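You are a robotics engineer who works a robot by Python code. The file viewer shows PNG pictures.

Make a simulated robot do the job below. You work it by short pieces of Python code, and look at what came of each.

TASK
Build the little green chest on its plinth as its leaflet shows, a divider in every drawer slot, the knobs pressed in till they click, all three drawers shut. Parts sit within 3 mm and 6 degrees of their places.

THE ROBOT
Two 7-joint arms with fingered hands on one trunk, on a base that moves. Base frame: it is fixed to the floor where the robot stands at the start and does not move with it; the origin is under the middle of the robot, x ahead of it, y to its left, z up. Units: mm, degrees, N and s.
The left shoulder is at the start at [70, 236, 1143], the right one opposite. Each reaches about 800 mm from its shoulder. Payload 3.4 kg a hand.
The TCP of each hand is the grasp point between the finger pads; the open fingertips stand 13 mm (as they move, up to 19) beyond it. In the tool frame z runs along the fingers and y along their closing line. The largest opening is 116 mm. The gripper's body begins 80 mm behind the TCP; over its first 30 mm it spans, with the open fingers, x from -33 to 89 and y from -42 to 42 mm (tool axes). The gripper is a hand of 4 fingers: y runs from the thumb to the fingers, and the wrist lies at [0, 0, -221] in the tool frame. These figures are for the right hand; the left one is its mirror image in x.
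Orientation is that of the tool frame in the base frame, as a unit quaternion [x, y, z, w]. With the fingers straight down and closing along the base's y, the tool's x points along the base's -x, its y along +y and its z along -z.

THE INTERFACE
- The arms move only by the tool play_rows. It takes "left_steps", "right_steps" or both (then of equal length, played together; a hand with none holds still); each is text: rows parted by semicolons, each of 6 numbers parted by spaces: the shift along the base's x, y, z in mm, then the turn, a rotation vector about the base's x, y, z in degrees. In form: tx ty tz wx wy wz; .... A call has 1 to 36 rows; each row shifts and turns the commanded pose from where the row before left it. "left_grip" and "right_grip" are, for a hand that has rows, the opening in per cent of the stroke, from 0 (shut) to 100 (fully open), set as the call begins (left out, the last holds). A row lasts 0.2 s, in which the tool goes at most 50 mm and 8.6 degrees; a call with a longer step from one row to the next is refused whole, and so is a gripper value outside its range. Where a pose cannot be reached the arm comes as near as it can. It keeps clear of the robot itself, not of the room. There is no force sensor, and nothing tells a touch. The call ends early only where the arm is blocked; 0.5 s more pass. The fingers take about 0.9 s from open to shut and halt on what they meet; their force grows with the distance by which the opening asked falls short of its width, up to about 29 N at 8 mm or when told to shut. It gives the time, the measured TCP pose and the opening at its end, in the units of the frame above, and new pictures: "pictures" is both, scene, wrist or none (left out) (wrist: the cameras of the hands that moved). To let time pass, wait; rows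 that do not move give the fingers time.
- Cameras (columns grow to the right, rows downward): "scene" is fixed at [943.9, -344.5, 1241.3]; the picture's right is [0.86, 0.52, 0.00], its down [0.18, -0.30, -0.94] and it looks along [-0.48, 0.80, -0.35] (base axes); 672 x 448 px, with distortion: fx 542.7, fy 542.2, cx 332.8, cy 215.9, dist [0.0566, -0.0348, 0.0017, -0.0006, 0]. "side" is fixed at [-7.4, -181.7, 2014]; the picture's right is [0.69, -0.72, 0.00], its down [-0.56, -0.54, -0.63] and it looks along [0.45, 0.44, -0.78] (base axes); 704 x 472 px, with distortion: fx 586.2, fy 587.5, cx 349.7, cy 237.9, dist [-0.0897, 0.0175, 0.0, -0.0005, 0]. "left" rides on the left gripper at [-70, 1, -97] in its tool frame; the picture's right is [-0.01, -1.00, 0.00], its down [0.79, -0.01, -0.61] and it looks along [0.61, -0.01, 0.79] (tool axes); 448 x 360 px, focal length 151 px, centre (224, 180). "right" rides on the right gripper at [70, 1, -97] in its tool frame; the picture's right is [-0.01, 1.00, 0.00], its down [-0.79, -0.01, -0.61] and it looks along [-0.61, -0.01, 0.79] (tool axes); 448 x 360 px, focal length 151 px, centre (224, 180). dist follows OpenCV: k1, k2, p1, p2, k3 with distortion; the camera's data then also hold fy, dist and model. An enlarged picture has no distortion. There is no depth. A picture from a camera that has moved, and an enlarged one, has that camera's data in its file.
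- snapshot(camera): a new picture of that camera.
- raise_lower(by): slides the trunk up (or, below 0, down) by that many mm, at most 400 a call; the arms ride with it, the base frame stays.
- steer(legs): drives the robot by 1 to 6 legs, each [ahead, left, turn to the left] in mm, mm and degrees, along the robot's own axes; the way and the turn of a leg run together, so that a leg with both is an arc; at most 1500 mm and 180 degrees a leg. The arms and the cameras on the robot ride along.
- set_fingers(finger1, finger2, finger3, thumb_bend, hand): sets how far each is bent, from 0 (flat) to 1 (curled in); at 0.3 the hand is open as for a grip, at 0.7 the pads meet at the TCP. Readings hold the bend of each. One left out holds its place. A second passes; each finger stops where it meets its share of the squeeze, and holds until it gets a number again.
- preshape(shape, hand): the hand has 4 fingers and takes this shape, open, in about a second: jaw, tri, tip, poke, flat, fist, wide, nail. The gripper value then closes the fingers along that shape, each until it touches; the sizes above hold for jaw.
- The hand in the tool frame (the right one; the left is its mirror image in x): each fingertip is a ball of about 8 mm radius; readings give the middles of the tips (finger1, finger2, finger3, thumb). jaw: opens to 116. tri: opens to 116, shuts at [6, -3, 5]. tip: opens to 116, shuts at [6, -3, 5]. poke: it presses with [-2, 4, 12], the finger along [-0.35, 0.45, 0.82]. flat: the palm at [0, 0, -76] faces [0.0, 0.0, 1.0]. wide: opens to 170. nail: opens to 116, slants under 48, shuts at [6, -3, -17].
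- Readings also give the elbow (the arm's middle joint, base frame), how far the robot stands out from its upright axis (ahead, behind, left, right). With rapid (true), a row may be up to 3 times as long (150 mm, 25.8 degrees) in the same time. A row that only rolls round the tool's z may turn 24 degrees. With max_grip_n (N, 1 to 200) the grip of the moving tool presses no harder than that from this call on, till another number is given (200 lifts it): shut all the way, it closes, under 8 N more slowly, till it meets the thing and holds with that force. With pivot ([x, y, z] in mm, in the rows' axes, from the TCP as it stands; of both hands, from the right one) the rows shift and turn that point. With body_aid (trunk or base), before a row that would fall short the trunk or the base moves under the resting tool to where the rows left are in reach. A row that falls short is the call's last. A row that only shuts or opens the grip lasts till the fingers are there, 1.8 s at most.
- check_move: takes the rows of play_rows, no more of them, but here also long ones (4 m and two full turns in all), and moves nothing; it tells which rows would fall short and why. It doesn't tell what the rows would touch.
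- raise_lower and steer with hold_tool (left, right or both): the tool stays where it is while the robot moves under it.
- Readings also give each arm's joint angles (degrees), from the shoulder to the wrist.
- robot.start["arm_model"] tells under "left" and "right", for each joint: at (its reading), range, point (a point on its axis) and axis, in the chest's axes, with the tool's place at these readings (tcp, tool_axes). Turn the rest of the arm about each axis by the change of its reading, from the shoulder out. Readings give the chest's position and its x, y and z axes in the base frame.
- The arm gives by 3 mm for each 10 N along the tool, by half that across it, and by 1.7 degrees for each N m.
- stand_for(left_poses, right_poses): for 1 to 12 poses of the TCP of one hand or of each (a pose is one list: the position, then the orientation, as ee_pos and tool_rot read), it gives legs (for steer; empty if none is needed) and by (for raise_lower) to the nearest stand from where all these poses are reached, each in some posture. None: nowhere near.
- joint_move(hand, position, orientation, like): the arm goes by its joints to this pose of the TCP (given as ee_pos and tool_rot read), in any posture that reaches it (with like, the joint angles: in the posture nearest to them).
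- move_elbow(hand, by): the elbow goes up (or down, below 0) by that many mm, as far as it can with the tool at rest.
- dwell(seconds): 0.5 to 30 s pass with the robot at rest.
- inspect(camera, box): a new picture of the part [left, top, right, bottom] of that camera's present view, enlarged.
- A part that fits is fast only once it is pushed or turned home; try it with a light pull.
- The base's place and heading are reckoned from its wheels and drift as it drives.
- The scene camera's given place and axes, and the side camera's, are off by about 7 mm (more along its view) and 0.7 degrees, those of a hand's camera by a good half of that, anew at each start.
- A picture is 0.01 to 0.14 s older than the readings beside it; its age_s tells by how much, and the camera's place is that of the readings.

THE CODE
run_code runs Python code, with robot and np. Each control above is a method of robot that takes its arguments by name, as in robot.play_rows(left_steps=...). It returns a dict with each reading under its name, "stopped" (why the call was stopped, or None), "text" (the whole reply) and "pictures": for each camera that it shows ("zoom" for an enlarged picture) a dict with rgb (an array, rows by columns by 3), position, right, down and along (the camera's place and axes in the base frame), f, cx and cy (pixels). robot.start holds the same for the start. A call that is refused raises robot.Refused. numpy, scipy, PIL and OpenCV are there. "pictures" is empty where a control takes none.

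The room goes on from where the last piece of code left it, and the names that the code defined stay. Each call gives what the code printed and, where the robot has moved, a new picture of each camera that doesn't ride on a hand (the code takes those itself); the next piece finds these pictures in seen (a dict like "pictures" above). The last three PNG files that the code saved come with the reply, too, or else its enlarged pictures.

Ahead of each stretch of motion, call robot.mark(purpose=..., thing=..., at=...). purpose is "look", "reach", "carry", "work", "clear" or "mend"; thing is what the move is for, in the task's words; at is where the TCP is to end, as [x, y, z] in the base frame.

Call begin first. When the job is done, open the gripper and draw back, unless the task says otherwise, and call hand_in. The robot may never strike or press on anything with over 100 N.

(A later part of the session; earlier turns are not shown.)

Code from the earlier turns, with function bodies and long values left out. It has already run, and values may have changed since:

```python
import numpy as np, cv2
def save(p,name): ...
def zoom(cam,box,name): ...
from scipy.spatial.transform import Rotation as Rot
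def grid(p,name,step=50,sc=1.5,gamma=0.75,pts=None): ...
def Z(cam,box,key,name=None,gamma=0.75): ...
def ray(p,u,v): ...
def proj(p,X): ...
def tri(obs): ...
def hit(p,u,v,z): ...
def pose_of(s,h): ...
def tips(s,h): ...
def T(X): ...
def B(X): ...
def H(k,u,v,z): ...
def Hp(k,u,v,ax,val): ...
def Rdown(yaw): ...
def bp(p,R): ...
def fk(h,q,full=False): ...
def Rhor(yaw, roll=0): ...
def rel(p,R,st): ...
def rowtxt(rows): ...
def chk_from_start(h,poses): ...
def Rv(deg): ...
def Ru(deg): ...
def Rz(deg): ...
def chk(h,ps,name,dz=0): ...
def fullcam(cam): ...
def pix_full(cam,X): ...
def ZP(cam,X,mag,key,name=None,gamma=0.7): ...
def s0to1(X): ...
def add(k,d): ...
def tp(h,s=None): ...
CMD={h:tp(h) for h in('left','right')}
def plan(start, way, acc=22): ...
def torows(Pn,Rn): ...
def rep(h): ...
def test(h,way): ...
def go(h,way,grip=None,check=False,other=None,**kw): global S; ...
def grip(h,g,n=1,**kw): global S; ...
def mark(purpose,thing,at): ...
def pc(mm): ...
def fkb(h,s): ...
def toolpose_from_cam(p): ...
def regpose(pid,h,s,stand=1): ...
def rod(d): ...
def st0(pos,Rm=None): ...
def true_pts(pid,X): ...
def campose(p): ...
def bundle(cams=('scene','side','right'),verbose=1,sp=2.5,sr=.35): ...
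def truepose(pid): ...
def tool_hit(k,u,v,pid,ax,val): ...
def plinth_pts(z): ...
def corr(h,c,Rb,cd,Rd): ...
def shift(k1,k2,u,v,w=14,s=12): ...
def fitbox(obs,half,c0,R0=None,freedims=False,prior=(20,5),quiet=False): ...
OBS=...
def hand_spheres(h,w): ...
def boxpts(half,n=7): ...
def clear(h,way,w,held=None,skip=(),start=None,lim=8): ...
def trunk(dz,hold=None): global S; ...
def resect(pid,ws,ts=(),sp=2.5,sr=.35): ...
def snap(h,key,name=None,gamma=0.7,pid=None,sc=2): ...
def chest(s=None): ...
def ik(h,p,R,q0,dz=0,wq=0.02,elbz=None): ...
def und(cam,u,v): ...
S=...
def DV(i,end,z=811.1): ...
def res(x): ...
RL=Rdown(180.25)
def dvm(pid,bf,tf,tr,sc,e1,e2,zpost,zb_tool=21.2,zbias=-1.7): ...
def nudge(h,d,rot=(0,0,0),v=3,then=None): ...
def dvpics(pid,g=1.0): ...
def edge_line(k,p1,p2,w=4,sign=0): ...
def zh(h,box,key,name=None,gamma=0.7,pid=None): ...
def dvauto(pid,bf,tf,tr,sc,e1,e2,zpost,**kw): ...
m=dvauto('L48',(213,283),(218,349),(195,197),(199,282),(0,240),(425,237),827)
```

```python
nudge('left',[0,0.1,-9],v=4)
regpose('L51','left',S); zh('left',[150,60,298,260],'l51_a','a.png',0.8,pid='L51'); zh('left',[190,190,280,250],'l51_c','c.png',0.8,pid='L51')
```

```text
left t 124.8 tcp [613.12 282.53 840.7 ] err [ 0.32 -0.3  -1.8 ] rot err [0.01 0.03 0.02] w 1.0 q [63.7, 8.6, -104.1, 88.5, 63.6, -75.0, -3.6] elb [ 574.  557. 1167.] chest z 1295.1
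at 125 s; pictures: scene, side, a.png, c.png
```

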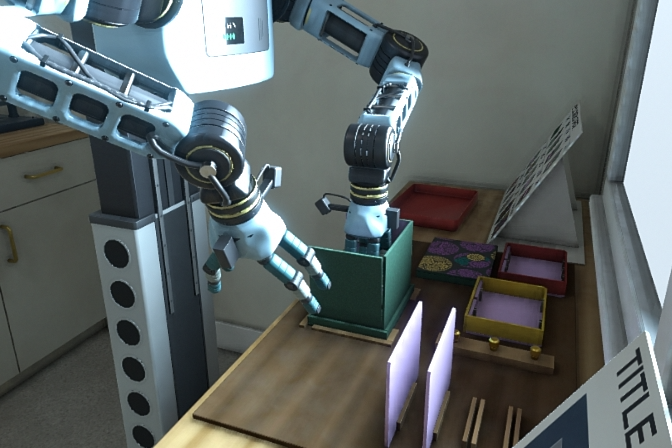

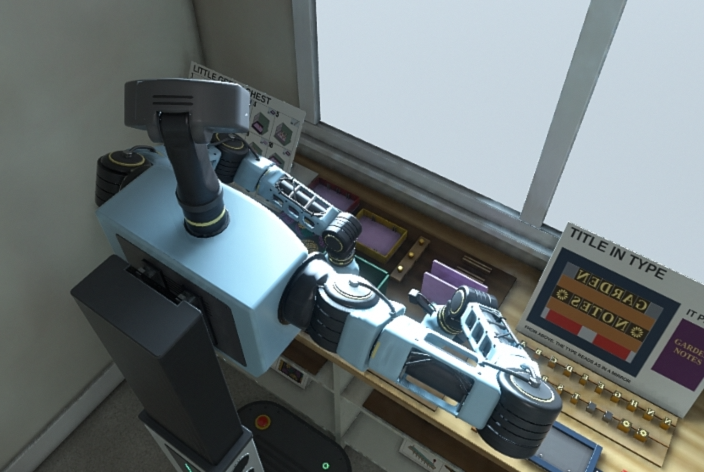

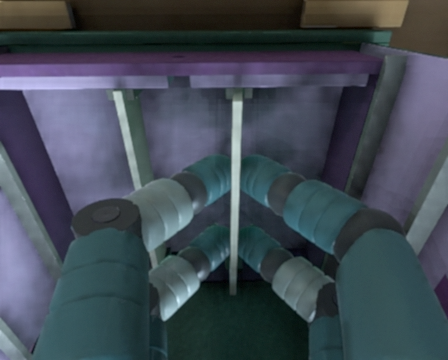

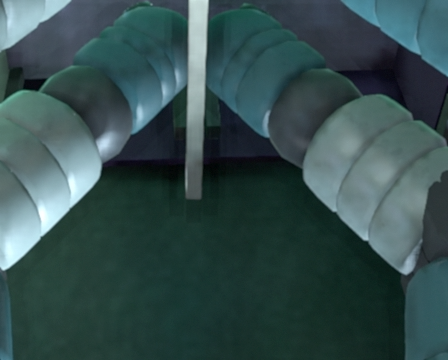

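```python
nudge('left',[0,0.4,-12.3],v=5)
mark('clear','divider',[612,275,950])
grip('left',pc(7))
regpose('L52','left',S); zh('left',[150,60,298,260],'l52_a','a.png',0.8,pid='L52'); zh('left',[140,80,260,140],'l52_b','b.png',0.9,pid='L52')
```

```text
left t 125.7 tcp [612.07 282.3  829.5 ] err [-0.73 -0.94 -0.7 ] rot err [0.13 0.14 0.14] w 0.6 q [62.4, 8.1, -104.7, 86.8, 62.7, -73.8, -4.2] elb [ 570.  559. 1159.] chest z 1295.1 
left t 127.2 tcp [613.01 281.23 828.9 ] err [ 0.21 -2.   -1.3 ] rot err [-0.09  0.16  0.14] w 7.6 q [62.3, 8.1, -104.8, 86.5, 62.7, -73.5, -4.3] elb [ 570.  559. 1159.] chest z 1295.0 
tips [[-19.3, 10.9, 3.6], [18.9, 11.0, 4.5], [19.4, -11.4, 4.4], [-19.1, -11.1, 4.3]] bend [0.68, 0.68, 0.68, 0.68]
at 127 s; pictures: scene, side, a.png, b.png
```

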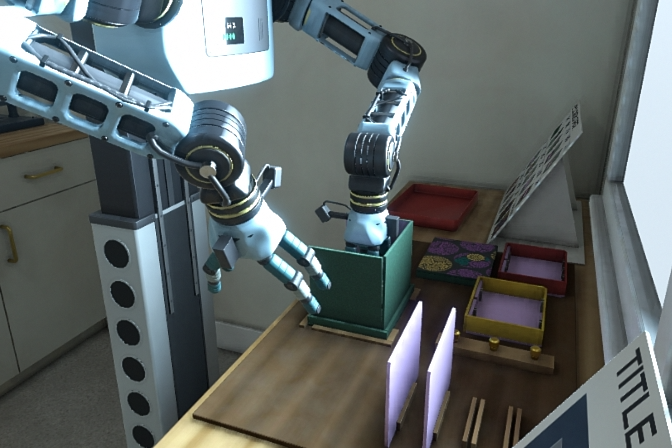

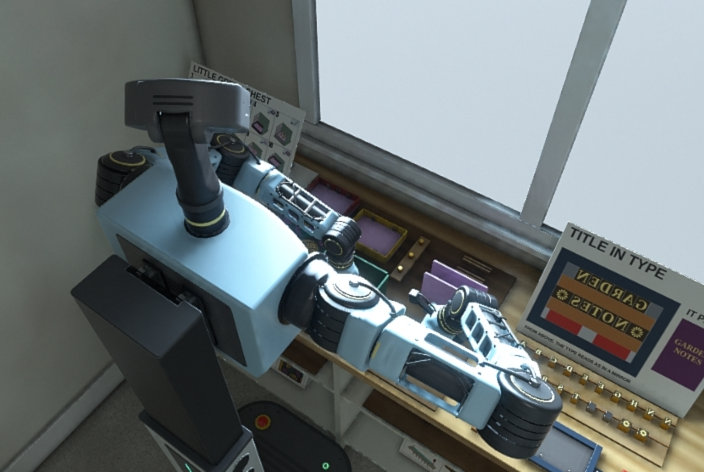

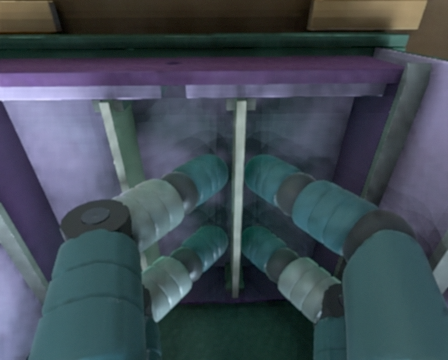

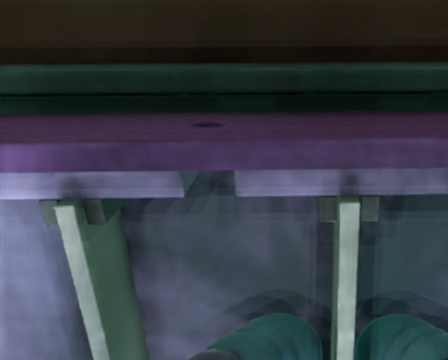

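```python
p,R=CMD['left']
wl=[(p+[0,-1.2,8],R,6,3),(p+[0,-8,22],R,15,8),([610,270,965],RL,45,15),([690,450,1000],Rdown(225),48)]
clear('left',wl,7,lim=6,skip=('purple',))
for a in (20,25,30):
    Rp=Ru(a)*Rdown(-90)
    w=[([720,40,950],Rp,48,20),([739.4,47,887],Rp,30,0),([739.4,47,925],Rp,30,10),([640,50,925],Rv(-30)*Rp,48,30),([500,90,880],Rv(-75)*Rp,48,30),([440,170,850],Rv(-90)*Rp,48,30),([445,261,843],Rv(-90)*Rp,48,0),([530,261,841],Rv(-90)*Rp,48,0)]
    print(a,end=' '); test('right',w)
```

```text
12 rows; close: ['hand-sideL 2.9 @0%', 'hand-runL2 -3.9 @4%']
20 24 rows
every row is in reach
25 24 rows
every row is in reach
30 24 rows
every row is in reach
at 127 s; pictures: scene, side
```

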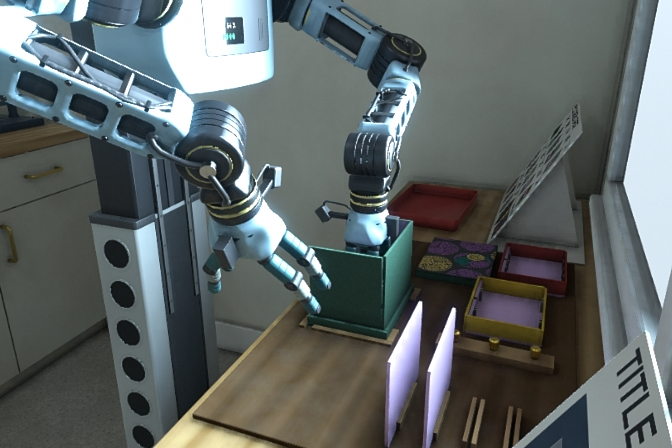

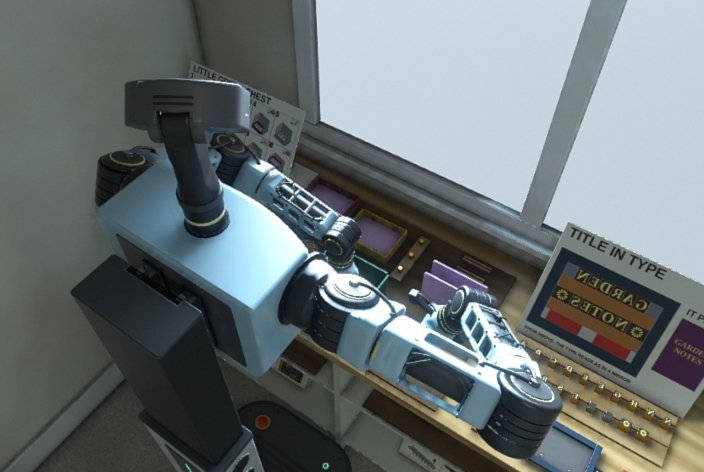

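```python
def hand_spheres(h,w):
    sp=[]; tip=np.array([w/2+8,5]); dj=np.array([np.interp(w,[0,23,116,170],[19,29.5,63,85]),np.interp(w,[0,23,116],[-11.8,-12.6,-15])]); kn=np.array([np.interp(w,[0,23,116,170],[37,44.5,57,68]),np.interp(w,[0,23,116],[-37.8,-39,-45])]); bs=np.array([28,-79.])
    for sx in(-19,19):
        for sy in(-1,1):
            for q,r in((tip,8.3),((tip+dj)/2,8.6),(dj,8.3),(.67*dj+.33*kn,9.5),(.33*dj+.67*kn,9.5),(kn,9.5),(.67*kn+.33*bs,10),(.33*kn+.67*bs,10),(bs,10)): sp.append([sx,sy*q[0],q[1],r])
    for x in(-21,0,21):
        for y in(-30,0,30):
            for z in(-88,-105,-120): sp.append([x,y,z,12])
    m=1 if h=='right' else -1
    sp+=[[m*45,0,-104,7],[m*58,0,-104,7],[m*75,0,-104,17],[-m*36,0,-104,11],[0,0,-150,34],[0,0,-180,34],[0,0,-221,52]]
    return np.array(sp,float)
RS=Ru(20)*Rz(0.1)*Rdown(-90)
wr=[([650,42,952],RS,30,30),([730,44,950],RS,25,15),([739.6,47.3,915],RS,15)]
clear('right',wr,15,lim=10)
mark('reach','shelf',[739.4,47,887])
ok=go('right',wr,grip=15/1.7,other=(wl,None),check=True,max_grip_n=200)
regpose('R53','right',S); print(S['right_fingertips'])
zh('right',[168,20,280,240],'r53_a','a.png',0.9,pid='R53'); ZP('scene',B([739,49,900]),5,'s53_a','b.png',0.9); ZP('scene',B([610,263,900]),4,'s53_b','c.png',0.7)
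```

```text
9 rows; close: ['hand-shelf1 5.4 @100%']
right t 131.0 tcp [739.81  47.57 915.9 ] err [0.21 0.27 0.9 ] rot err [0.11 0.15 0.18] w 14.2 q [72.6, 60.8, -96.4, 89.9, 101.0, -59.3, 22.5] elb [ 485. -151. 1240.] chest z 1292.4 
left t 131.0 tcp [689.27 449.32 999.9 ] err [-0.73 -0.68 -0.1 ] rot err [ 0.04 -0.11 -0.04] w 8.0 q [76.9, 44.2, -87.9, 111.2, 78.4, -86.7, 21.7] elb [ 536.  717. 1246.] chest z 1292.4 
[[18.5, 16.2, 5.0], [-18.7, 14.9, 5.9], [-19.1, -15.6, 4.2], [19.1, -14.9, 5.2]]
at 131 s; pictures: scene, side, a.png, b.png, c.png
```

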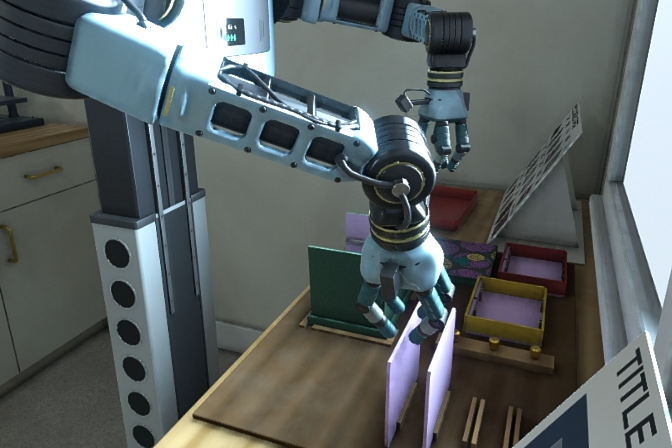

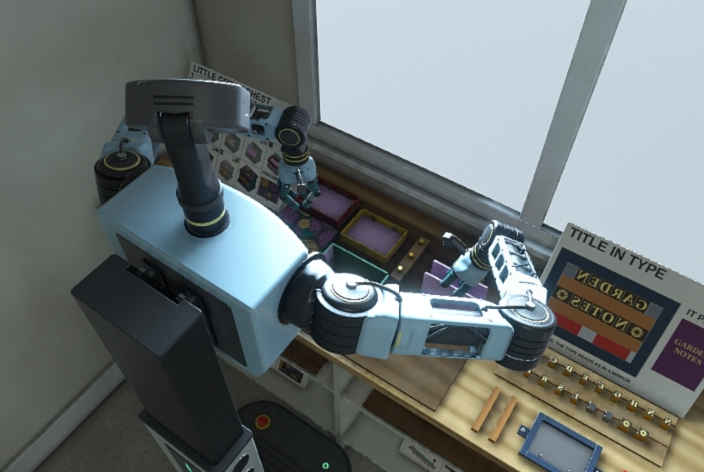

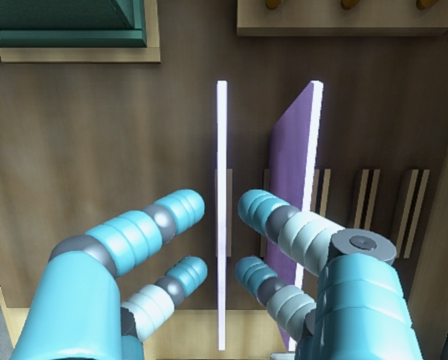

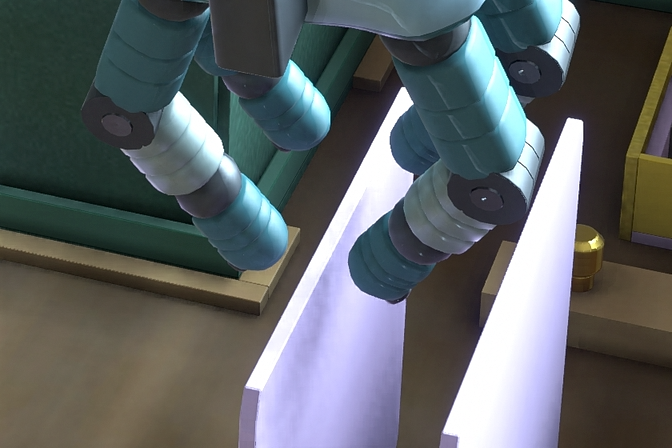

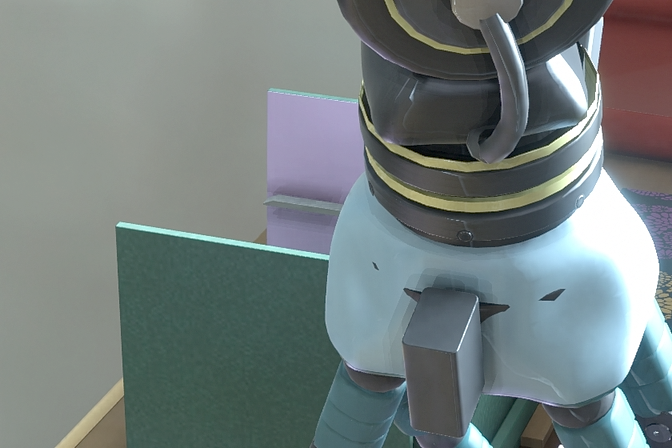

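```python
p,R=CMD['right']
go('right',[(p+[0,0,-28.5],R,10)],grip=10/1.7)
S=robot.set_fingers(finger1=0.71,finger2=0.71,finger3=0.71,thumb_bend=0.71,hand='right'); rep('right'); print(S['right_fingertips'],S['right_bend'])
regpose('R54','right',S); zh('right',[168,20,280,240],'r54_a','a.png',0.9,pid='R54')
OBS['purple']=([554.5,190.5,803.7],[667.6,334.3,833.7]); OBS.pop('shelf1')
p,R=CMD['right']; RH=Rv(-90)*Ru(20)*Rdown(-90)
heldS=(np.array([739.4,49.2,843.3]),Rot.identity(),(2,73.1,56.8))
way=[(p+[0,0,20],R,12,5),(p+[-3,0,42],R,25,12),([640,45,930],Rv(-30)*RS,40,30),([490,70,885],Rv(-78)*RS,40,30),([432,150,858],RH,40,30),([436,250,852],RH,35,15),([440,261.7,850],RH,15)]
clear('right',way,0,held=heldS,lim=15); test('right',way)
```

```text
right t 132.1 tcp [739.3   48.77 887.6 ] err [-0.3   1.47  1.1 ] rot err [0.2  0.22 0.19] w 8.5 q [69.1, 58.4, -96.7, 86.3, 100.7, -56.3, 20.6] elb [ 491. -143. 1227.] chest z 1292.4 
right t 133.5 tcp [739.27  48.57 887.7 ] err [-0.33  1.27  1.2 ] rot err [0.04 0.24 0.2 ] w 0.2 q [69.2, 58.4, -96.7, 86.4, 100.6, -56.3, 20.6] elb [ 491. -143. 1227.] chest z 1292.4 
[[19.1, 7.3, 4.3], [-18.8, 7.7, 4.4], [-19.4, -7.7, 3.9], [19.8, -7.0, 3.7]] [0.7, 0.7, 0.7, 0.72]
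21 rows; close: ['hand-shelf2 2.4 @0%', 'held-mat 0.0 @0%', 'held-table 6.5 @0%', 'held-sideL 11.7 @100%', 'held-sideR -3.9 @75%', 'held-runR2 10.2 @74%']
21 rows
right hand would fall short: row 20, 21 (row 20: the arm would meet the robot's body; short by 4.0 mm and 0.0 degrees; no clear posture reaches the last pose from here; it does with the base 71.0 mm ahead and 71.0 to the left; it does with the tool turned by [-5.0, 9.0, 11.0] degrees about the base axes; with body_aid the robot looks for a place from which the rows are in reach)
at 134 s; pictures: scene, side, a.png
```

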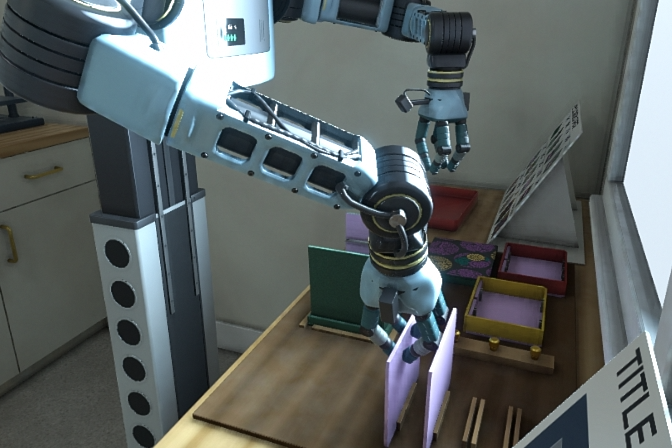

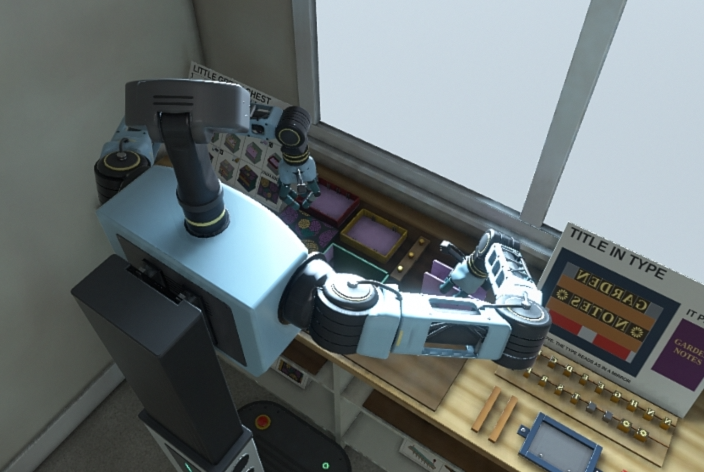

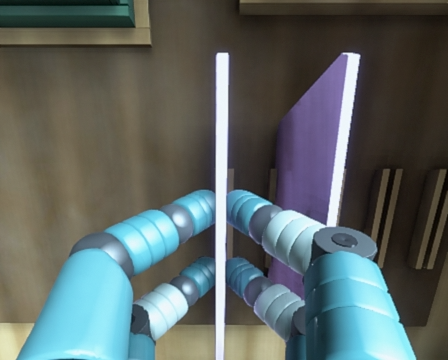

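```python
way=[(p+[0,0,20],R,12,5),(p+[-3,0,42],R,25,12),([630,42,930],Rv(-30)*RS,40,30),([475,50,885],Rv(-80)*RS,40,30),([436,100,862],RH,40,20),([440,220,853],RH,35,15),([446,261.7,850],RH,15)]
clear('right',way,0,held=heldS,lim=15); ok=test('right',way)
if ok:
    mark('carry','shelf',[530,262,841])
    ok=go('right',way); print(S['right_fingertips'])
    regpose('R55','right',S); ZP('scene',B([490,240,845]),3.6,'s55_a','a.png',0.9); zh('right',[150,20,298,240],'r55_a','b.png',0.7,pid='R55')
```

```text
23 rows; close: ['hand-shelf2 2.4 @0%', 'held-mat 0.0 @0%', 'held-table 6.5 @0%', 'held-sideL 5.7 @100%', 'held-runL1 11.5 @100%', 'held-sideR 5.7 @100%', 'held-runR1 11.3 @100%']
23 rows
right hand would fall short: row 23 (row 23: the arm would meet the robot's body; short by 9.0 mm and 0.0 degrees; no clear posture reaches the last pose from here; it does with the base 71.0 mm ahead and 71.0 to the left; it does with the tool turned by [-7.0, 13.0, 0.0] degrees about the base axes; with body_aid the robot looks for a place from which the rows are in reach)
at 134 s; pictures: scene, side
```

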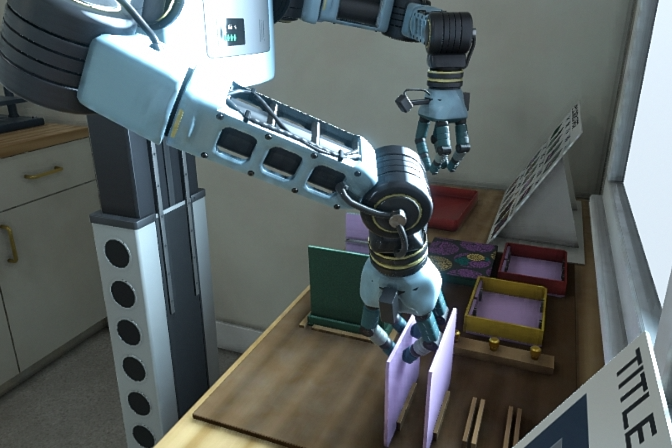

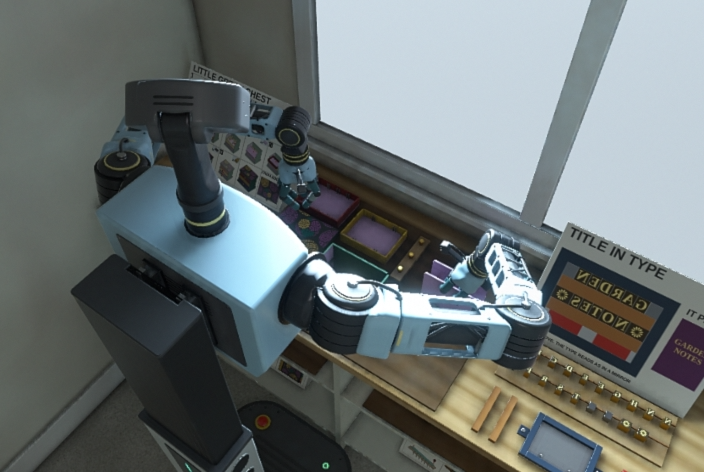

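```python
for a,dv in ((24,0),(28,0),(20,-20),(24,-15)):
    Ra=Ru(a)*Rdown(-90); Rh=Rv(-90)*Ra
    for pitch in (0,-6):
        Rh2=Rv(pitch)*Rh
        w=[(p+[0,dv,0],Ra,48,0),(p+[-3,dv,42],Ra,25,12),([630,42+dv,930],Rv(-30)*Ra,40,30),([475,50+dv,885],Rv(-80)*Ra,40,30),([436,100+dv,862],Rh,40,20),([438,220+dv,853],Rh2,35,15),([441,264+dv,850],Rh2,15,0),([444,264+dv,840],Rh2,15,0),([520,264+dv,840],Rh2,30,0)]
        print(a,dv,pitch,end=' '); rows=torows(*plan(CMD['right'],w)); print(len(rows),robot.check_move(right_steps=rowtxt(rows))['text'].split('\n')[0][:130])
```

```text
24 0 0 27 every row is in reach
24 0 -6 27 every row is in reach
28 0 0 27 every row is in reach
28 0 -6 27 right hand would fall short: row 23, 24 (row 23: the arm would meet the robot's body; short by 11.0 mm and 0.0 degrees; another po
20 -20 0 27 every row is in reach
20 -20 -6 27 every row is in reach
24 -15 0 27 every row is in reach
24 -15 -6 27 every row is in reach
at 134 s; pictures: scene, side
```

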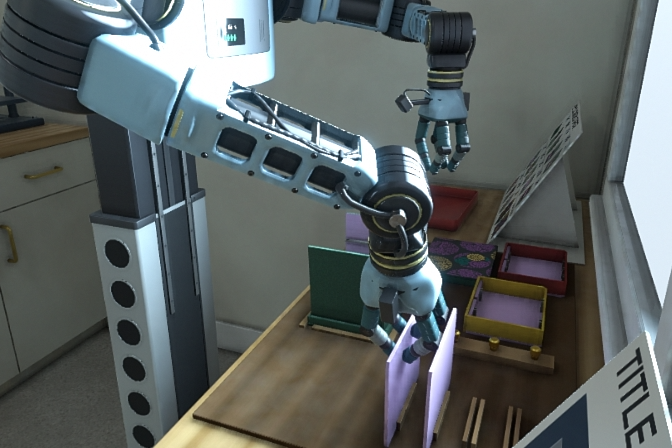

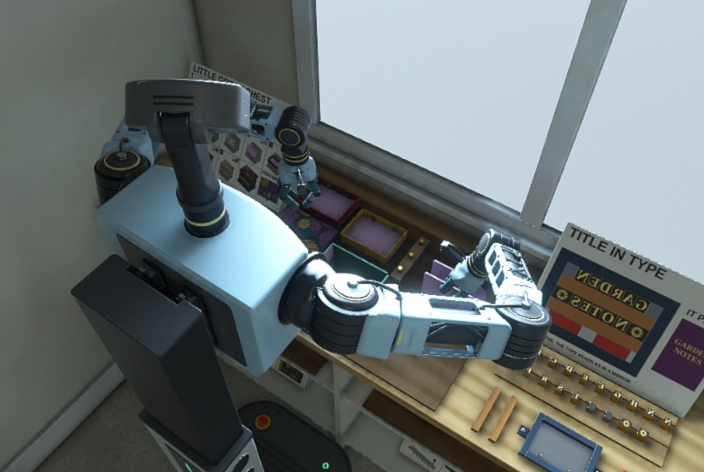

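```python
for z1,u1,pitch,dz in ((850,444,0,0),(842,444,0,0),(842,447,0,0),(842,444,-6,0),(842,444,0,40),(842,444,-6,40),(842,447,0,-30)):
    Rh2=Rv(pitch)*RH; o=np.array([0,0,-dz])
    w=[(p+[-3,0,42],RS,25,12),([630,42,930],Rv(-30)*RS,40,30),(o+[475,50,885],Rv(-80)*RS,40,30),(o+[436,100,862],RH,40,20),(o+[440,220,z1+3],Rh2,35,15),(o+[u1,263,z1],Rh2,15,0),(o+[u1+2,263,840],Rh2,15,0),(o+[520,263,840],Rh2,30,0)]
    rows=torows(*plan(CMD['right'],w)); print(z1,u1,pitch,dz,len(rows),robot.check_move(right_steps=rowtxt(rows))['text'].split('\n')[0][:130])
q=np.array(S['right_joint angles'])
for pp,RR in (([630,42,930],Rv(-30)*RS),([475,50,885],Rv(-80)*RS),([436,100,862],RH),([446,262,845],RH)):
    q,e,el=ik('right',pp,RR,q); print(q,e,el)
```

```text
850 444 0 0 26 right hand would fall short: row 22 (row 22: the arm would meet the robot's body; short by 8.0 mm and 0.0 degrees; another posture
842 444 0 0 25 right hand would fall short: row 22 (row 22: the arm would meet the robot's body; short by 12.0 mm and 0.0 degrees; another postur
842 447 0 0 25 right hand would fall short: row 22 (row 22: the arm would meet the robot's body; short by 7.0 mm and 0.0 degrees; another posture
842 444 -6 0 25 right hand would fall short: row 22 (row 22: the arm would meet the robot's body; short by 9.0 mm and 0.0 degrees; another posture
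842 444 0 40 25 right hand would fall short: row 22 (row 22: the arm would meet the robot's body; short by 12.0 mm and 0.0 degrees; another postur
842 444 -6 40 25 right hand would fall short: row 22 (row 22: the arm would meet the robot's body; short by 9.0 mm and 0.0 degrees; another posture
842 447 0 -30 25 right hand would fall short: row 22 (row 22: the arm would meet the robot's body; short by 8.0 mm and 0.0 degrees; another posture
[  66.   94. -109.  133.   42.  -25.   55.] 0.1 [ 339. -205. 1280.]
[   9.   71. -112.  108.   79.   84.  -36.] 0.0 [ 343. -179. 1175.]
[   1.   53. -110.   91.   75.   97.  -42.] 0.0 [ 329. -131. 1104.]
[  -1.   28. -106.   83.   80.   90.  -56.] 0.0 [ 323.  -34. 1038.]
at 134 s; pictures: scene, side
```

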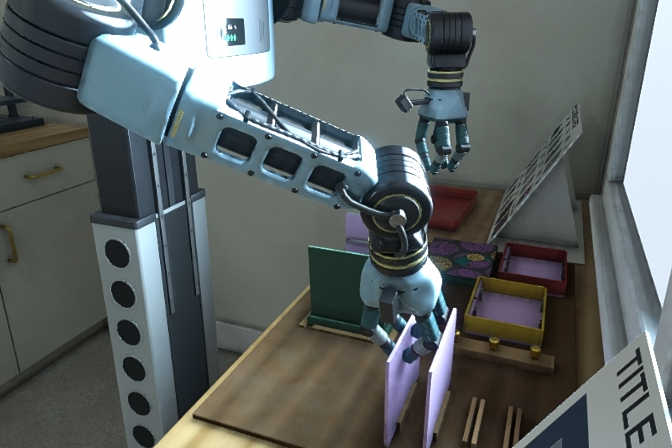

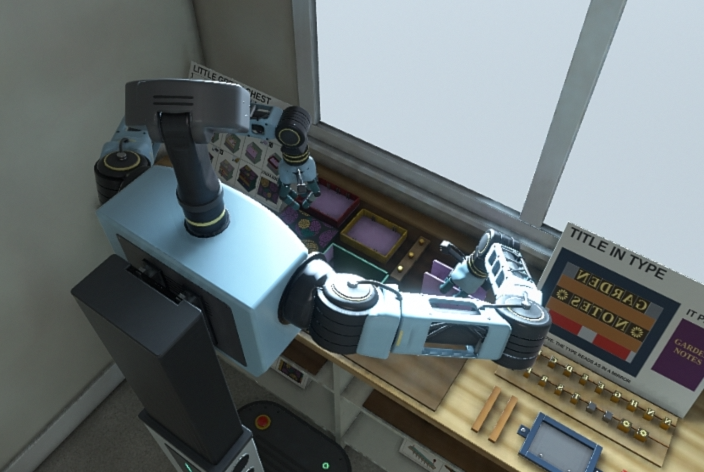

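```python
RH3=Rz(3)*RH
way=[(p+[0,0,20],R,12,5),(p+[-3,0,42],R,25,12),([630,42,930],Rv(-30)*RS,40,30),([475,50,885],Rv(-80)*RS,40,30),([434,100,862],RH3,40,20),([437,220,853],RH3,35,15),([442,256,851],RH3,15)]
clear('right',way,0,held=heldS,lim=15); ok=test('right',way+[([446,256.5,842],RH3,5,0),([466,262,841],RH,5,0),([480,262,841],RH,10)])
if ok:
    mark('carry','shelf',[530,262,841])
    ok=go('right',way); print(S['right_fingertips'])
    regpose('R55','right',S); ZP('scene',B([490,240,845]),3.6,'s55_a','a.png',0.9); zh('right',[150,20,298,240],'r55_a','b.png',0.7,pid='R55')
```

```text
23 rows; close: ['hand-shelf2 2.4 @0%', 'held-mat 0.0 @0%', 'held-table 6.5 @0%', 'held-sideL 13.8 @100%', 'held-sideR 6.1 @100%', 'held-runR1 12.3 @100%']
30 rows
every row is in reach
right t 139.4 tcp [441.7  256.79 852.1 ] err [-0.3   0.79  1.1 ] rot err [0.11 0.01 0.33] w 0.1 q [3.6, 30.8, -112.0, 86.0, -98.5, -91.1, 123.8] elb [ 337.  -45. 1043.] chest z 1293.0 
[[19.1, 7.3, 4.3], [-18.9, 7.2, 3.3], [-18.5, -8.0, 4.7], [19.8, -7.0, 3.7]]
at 139 s; pictures: scene, side, a.png, b.png
```

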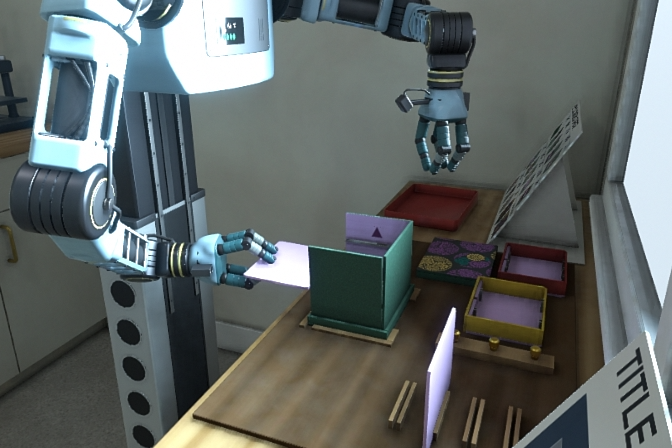

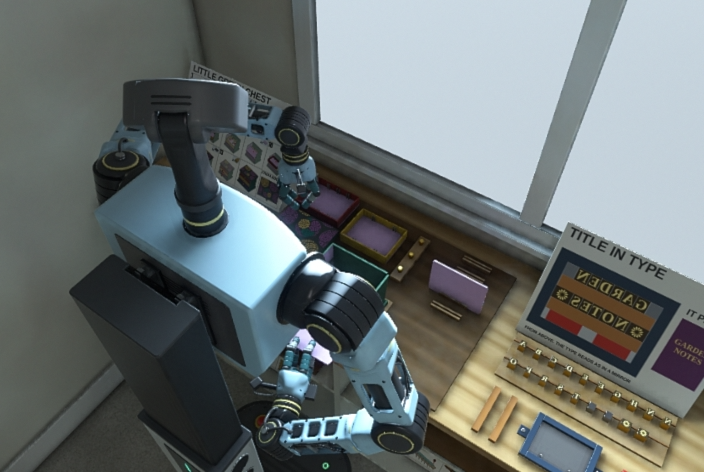

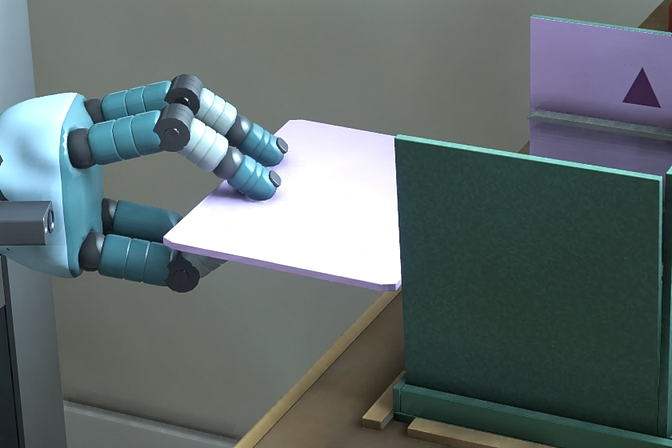

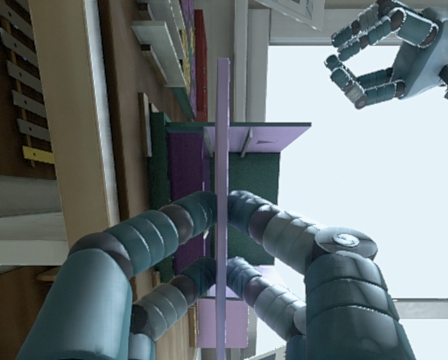

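```python
ZP('scene',B([490,192,850]),6,'s55_b','a.png',1.2); ZP('side',B([440,215,850]),9,'d55_a','b.png',1.2); ZP('scene',B([460,330,850]),9,'s55_c','c.png',1.2)
```

```text
at 139 s; pictures: a.png, b.png, c.png
```

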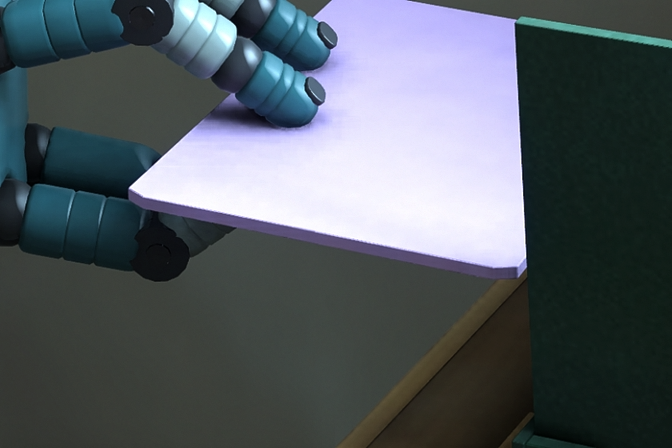

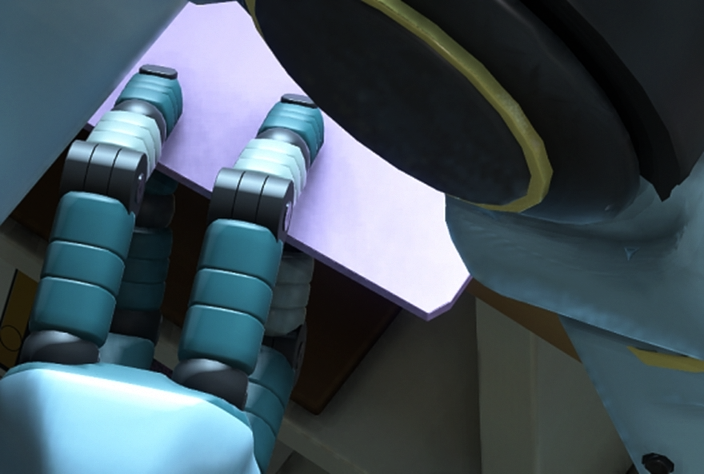

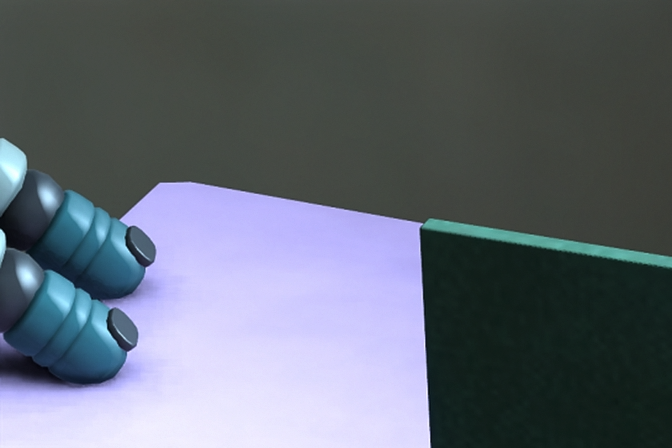

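```python
SH=np.array([56.7,73.2,2.0]); cf=0.966
csh,Rsh_,hh=fitbox([('s55_b',128,189,(-1,-cf,1)),('s55_b',145,197,(None,-1,1)),('s55_b',492,269,(None,-1,1)),('s55_b',517,268,(1,-cf,1)),('s55_b',492,279,(None,-1,-1)),('s55_c',159,182,(-1,cf,1)),('s55_c',191,182,(None,1,1)),('s55_c',422,223,(None,1,1)),
('d55_a',429,314,(-1,-cf,1)),('d55_a',290,234,(-1,None,1)),('d55_a',162,162,(-1,None,1)),('d55_a',448,305,(None,-1,1)),('d55_a',469,275,(None,-1,1))],SH,[485,260,850],freedims=True)
print([csh+Rsh_.apply(np.array([a,b,-1])*hh) for a in(1,-1) for b in(-1,1)])
print('walls',Hp('s55_a',395,138,2,924.5),Hp('s55_a',531,17,2,924.5))
```

```text
centre [483.58 257.71 850.04] rot [1.08 2.85 3.28] dims [113.16 142.71   3.32] res [[3, 0], [0, 0], [1, 0], [0, 0], [0, 0], [0, -1], [0, 0], [-1, 0], [0, 1], [1, 0], [0, 0], [0, 0], [0, 0]]
[array([543.96, 189.77, 844.15]), array([535.87, 332.22, 847.04]), array([431.12, 183.25, 849.72]), array([423.03, 325.7 , 852.61])]
walls [551.91 178.65 924.5 ] [551.73 337.85 924.5 ]
at 139 s; pictures: none, as the robot has not moved
```

```python
ZP('side',B([781,49,845]),8,'d55_b','a.png',1.0); zh('right',[190,55,260,215],'r55_b','b.png',0.6,pid='R55')
```

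```text
at 139 s; pictures: a.png, b.png
```

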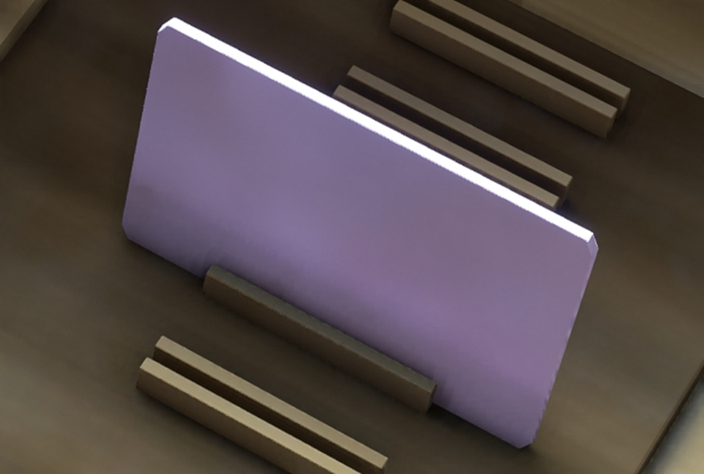

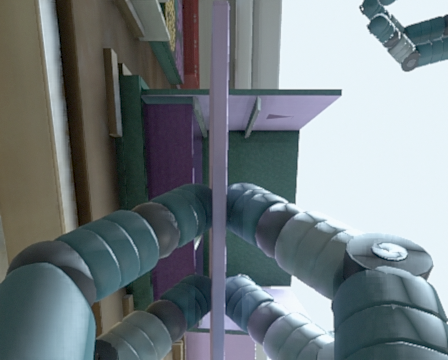

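```python
for u,v in((157,33),(168,24),(589,240),(593,254),(122,226),(128,239),(523,449),(531,443)): print(Hp('d55_b',u,v,0,780.3))
```

```text
[780.3  122.51 894.32]
[780.3  119.58 901.07]
[780.3  -21.3  901.92]
[780.3  -23.68 896.65]
[780.3  121.84 791.53]
[780.3  118.98 786.51]
[780.3  -22.18 787.82]
[780.3  -23.94 792.93]
at 139 s; pictures: none, as the robot has not moved
```

```python
SH=np.array([56.7,73.0,1.9])
csh,Rsh_,hh=fitbox([('s55_b',145,197,(None,-1,1)),('s55_b',492,269,(None,-1,1)),('s55_b',517,268,(1,-cf,1)),('s55_b',492,279,(None,-1,-1)),('s55_b',130,189,(-1,-cf,1)),('s55_c',159,182,(-1,cf,1)),('s55_c',191,182,(None,1,1)),('s55_c',422,223,(None,1,1)),
('d55_a',429,314,(-1,-cf,1)),('d55_a',290,234,(-1,None,1)),('d55_a',162,162,(-1,None,1)),('d55_a',448,305,(None,-1,1)),('d55_a',469,275,(None,-1,1))],SH,[485,260,850])
print([csh+Rsh_.apply(np.array([a,b,-1])*hh) for a in(1,-1) for b in(-1,1)])
def shelf_cmd(lead_u,lead_v,zc,yaw,pitch=0):
    Rd=Rz(yaw)*Rv(pitch); c=np.array([lead_u,lead_v,zc])-Rd.apply([56.7,0,0]); D=Rd*Rsh_.inv(); p,R=CMD0; return c+D.apply(p-csh),D*R
CMD0=CMD['right']
w1=shelf_cmd(548,263.0,843.3,2.8,0.5); w2=shelf_cmd(560,263.0,843,1.8,0.5); w3=shelf_cmd(575,263.0,842.5,0.25,0.5)
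print(w1[0],w2[0],w3[0]); test('right',[(*w1,6,1),(*w2,5,2),(*w3,5,2)])
```

```text
centre [483.1  259.47 849.04] rot [0.39 3.01 3.65] dims [113.4 146.    3.8] res [[1, 0], [2, 0], [2, 0], [-1, 0], [1, -1], [3, 0], [1, 0], [-1, 0], [1, 1], [3, 0], [3, 0], [-1, 0], [-1, 0]]
[array([544.14, 190.26, 843.56]), array([534.86, 335.96, 844.79]), array([431.13, 183.01, 849.49]), array([421.85, 328.71, 850.73])]
[450.18 257.38 843.97] [462.1  259.08 843.67] [477.03 261.73 843.17]
8 rows
every row is in reach
at 139 s; pictures: scene, side
```

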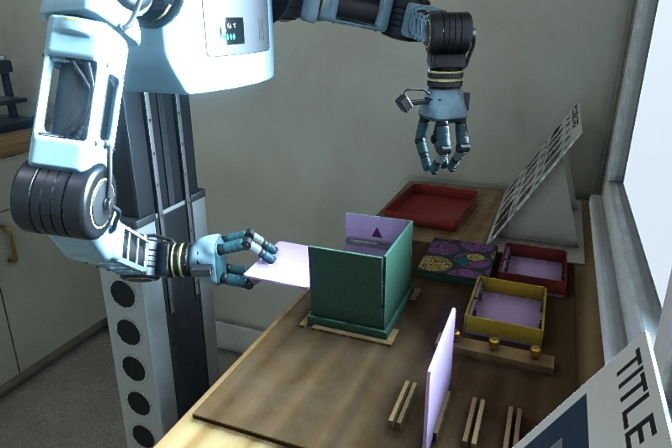

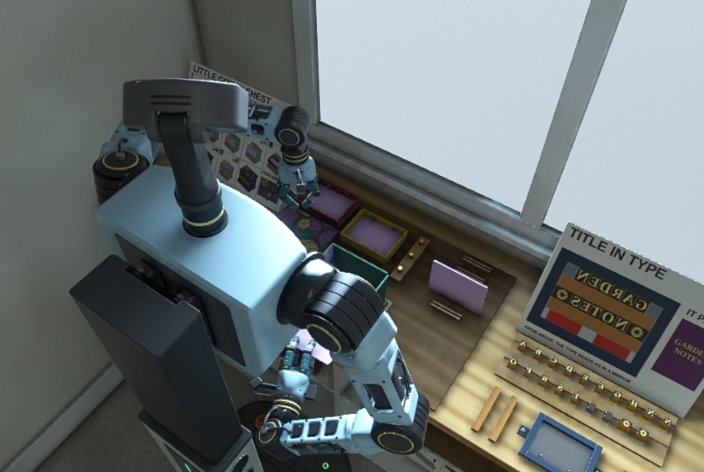

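```python
w1=shelf_cmd(547,262.7,843.3,2.8,0.5); w2=shelf_cmd(560,262.7,843,1.8,0.5); w3=shelf_cmd(577,262.7,842.7,0.25,0.5)
ok=go('right',[(*w1,6,1),(*w2,5,2),(*w3,5,2)]); print(S['right_fingertips'])
regpose('R56','right',S); ZP('scene',B([490,240,845]),3.6,'s56_a','a.png',0.9); zh('right',[175,35,275,235],'r56_b','b.png',0.6,pid='R56'); ZP('side',B([470,215,850]),9,'d56_a','c.png',1.2)
```

```text
right t 141.5 tcp [480.21 261.13 844.6 ] err [ 1.18 -0.31  1.23] rot err [-0.13  0.26  0.28] w 0.1 q [5.1, 27.6, -108.3, 81.9, -96.4, -90.5, 124.6] elb [ 346.  -29. 1042.] chest z 1293.0 
[[19.1, 7.3, 4.3], [-18.9, 7.2, 3.3], [-18.5, -8.0, 4.7], [19.8, -7.0, 3.7]]
at 142 s; pictures: scene, side, a.png, b.png, c.png
```

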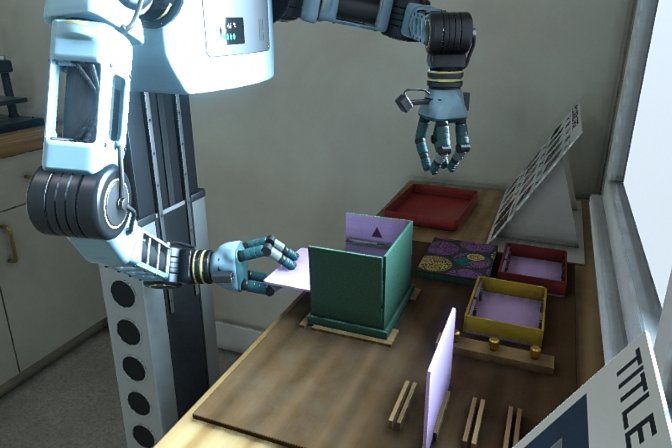

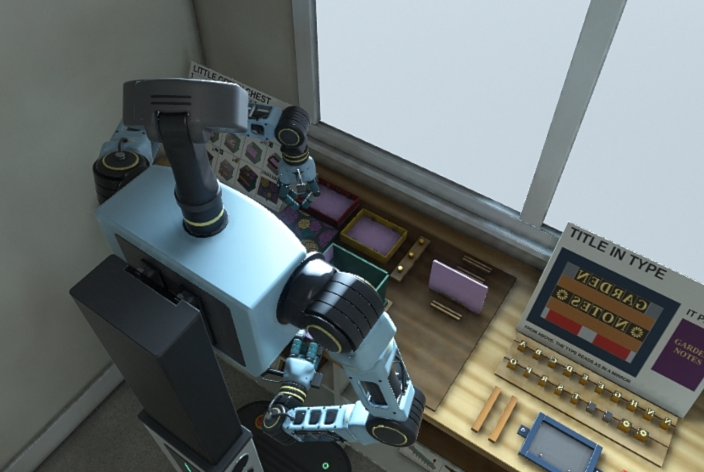

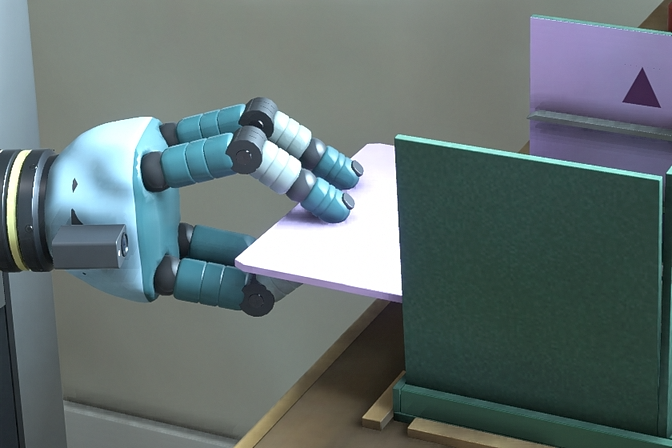

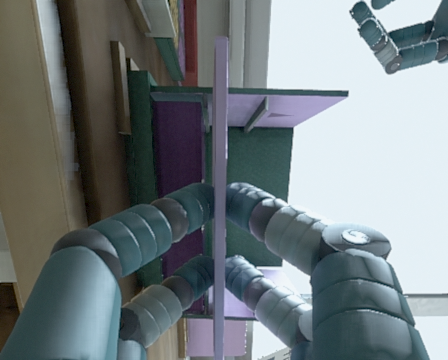

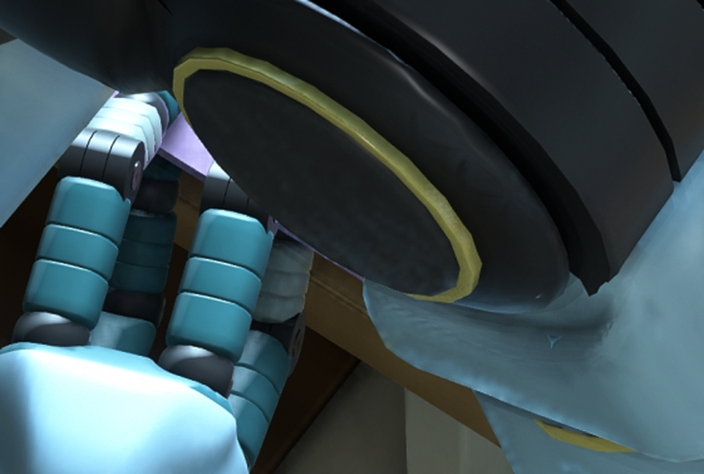

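```python
p,R=CMD['right']
ok=go('right',[(p+[44,0.2,-1.5],R,12,3),(p+[49.5,0.2,-3.8],R,5)])
mark('clear','shelf',p+[12,0,0])
grip('right',10/1.7)
regpose('R57','right',S); ZP('scene',B([520,240,845]),3.6,'s57_a','a.png',0.9); zh('right',[175,35,275,235],'r57_b','b.png',0.6,pid='R57')
```

```text
right t 143.0 tcp [527.54 263.01 841.6 ] err [-0.99  1.37  2.03] rot err [-0.03  0.39  0.42] w 0.1 q [10.2, 27.9, -106.9, 82.2, -92.8, -86.3, 126.3] elb [ 371.  -30. 1040.] chest z 1293.3 
right t 143.7 tcp [527.41 262.82 841.6 ] err [-1.12  1.19  2.03] rot err [-0.19  0.2   0.35] w 6.9 q [10.2, 27.9, -106.9, 82.2, -92.8, -86.3, 126.3] elb [ 371.  -31. 1043.] chest z 1293.3 
tips [[18.7, 10.8, 4.4], [-18.6, 10.4, 3.8], [-18.7, -11.2, 5.4], [19.3, -10.1, 4.3]] bend [0.68, 0.69, 0.68, 0.67]
at 144 s; pictures: scene, side, a.png, b.png
```

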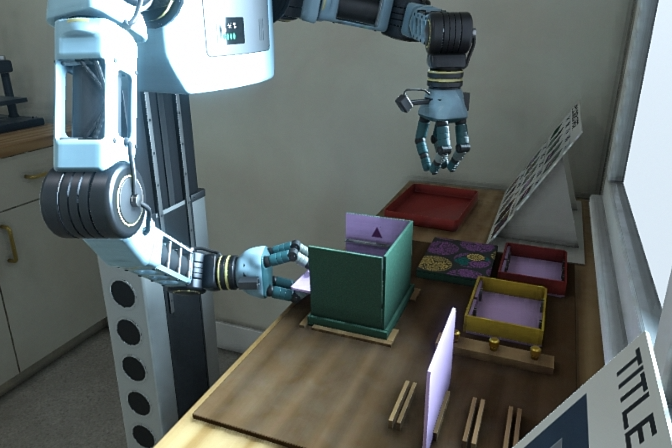

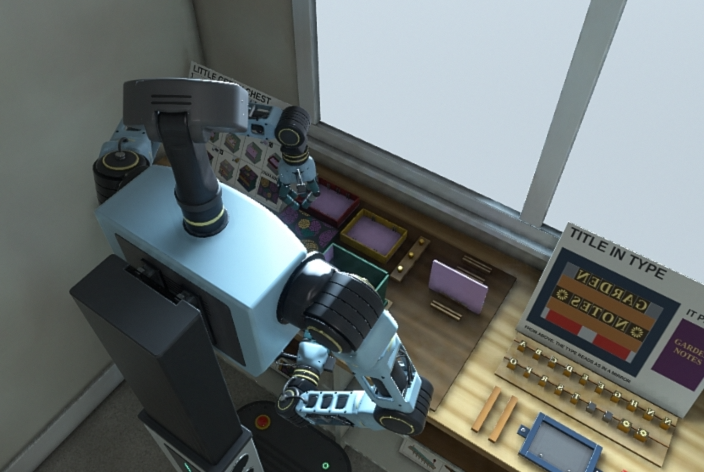

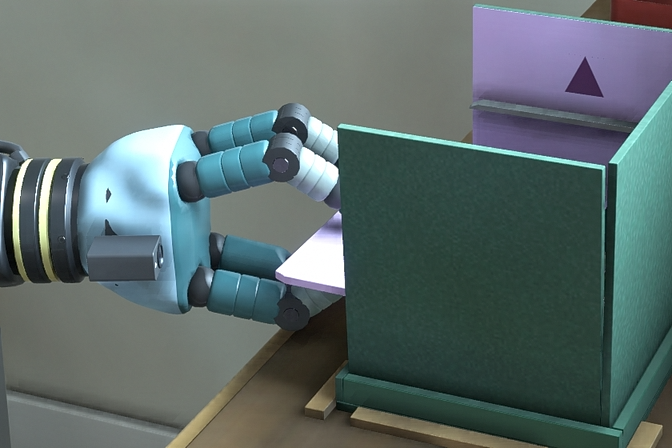

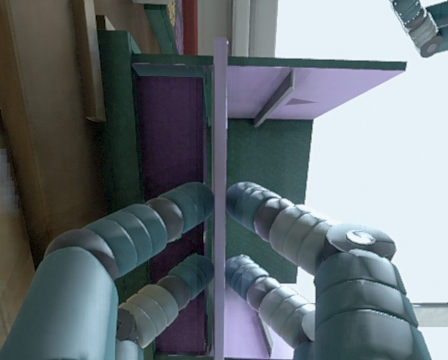

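```python
e=Hp('s57_a',275,271,1,192); print(e,Hp('s57_a',345,290,1,189.7))
p,R=CMD['right']
u_touch=e[0]-18.8+1   # commanded u at first touch
way=[(p+[-38,0,0],R,10,4),([u_touch-6,p[1]+16,p[2]+12.6],R,10,4),([u_touch+(546-e[0]),p[1]+16,p[2]+12.6],R,9)]
print([w[0] for w in way]); mark('work','shelf',way[-1][0]+[7,0,0])
ok=go('right',way,check=True)
regpose('R58','right',S); ZP('scene',B([545,215,845]),9,'s58_a','a.png',0.9); zh('right',[150,20,300,260],'r58_b','b.png',0.6,pid='R58')
```

```text
[512.94 192.   843.01] [548.31 189.7  841.63]
[array([490.53, 261.63, 839.57]), [np.float64(489.13952992197864), np.float64(277.63336699160334), np.float64(852.1657423117815)], [np.float64(528.2), np.float64(277.63336699160334), np.float64(852.1657423117815)]]
Traceback (most recent call last):
  File "code129", line 5, in <module>
    print([w[0] for w in way]); mark('work','shelf',way[-1][0]+[7,0,0])
                                ~~~~^^^^^^^^^^^^^^^^^^^^^^^^^^^^^^^^^^^
  File "code28", line 75, in mark
    def mark(purpose,thing,at): robot.mark(purpose=purpose,thing=thing,at=[float(x) for x in B(np.array(at,float))])
                                                                                             ~^^^^^^^^^^^^^^^^^^^^
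  File "code14", line 4, in B
    def B(X): return RT.apply(X)
                     ~~~~~~~~^^^
ValueError: Expected input of shape (3,) or (P, 3), got (6,).
at 144 s; pictures: none, as the robot has not moved
```

```python
mark('work','shelf',np.array(way[-1][0])+[7,0,0])
ok=go('right',way,check=True)
regpose('R58','right',S); ZP('scene',B([545,215,845]),9,'s58_a','a.png',0.9); zh('right',[150,20,300,260],'r58_b','b.png',0.6,pid='R58')
```

```text
right t 146.1 tcp [529.55 278.99 854.2 ] err [1.35 1.36 2.03] rot err [-0.19  0.2   0.35] w 9.6 q [9.9, 27.3, -105.6, 84.7, -92.8, -85.0, 123.1] elb [ 371.  -27. 1040.] chest z 1293.3
at 146 s; pictures: scene, side, a.png, b.png
```

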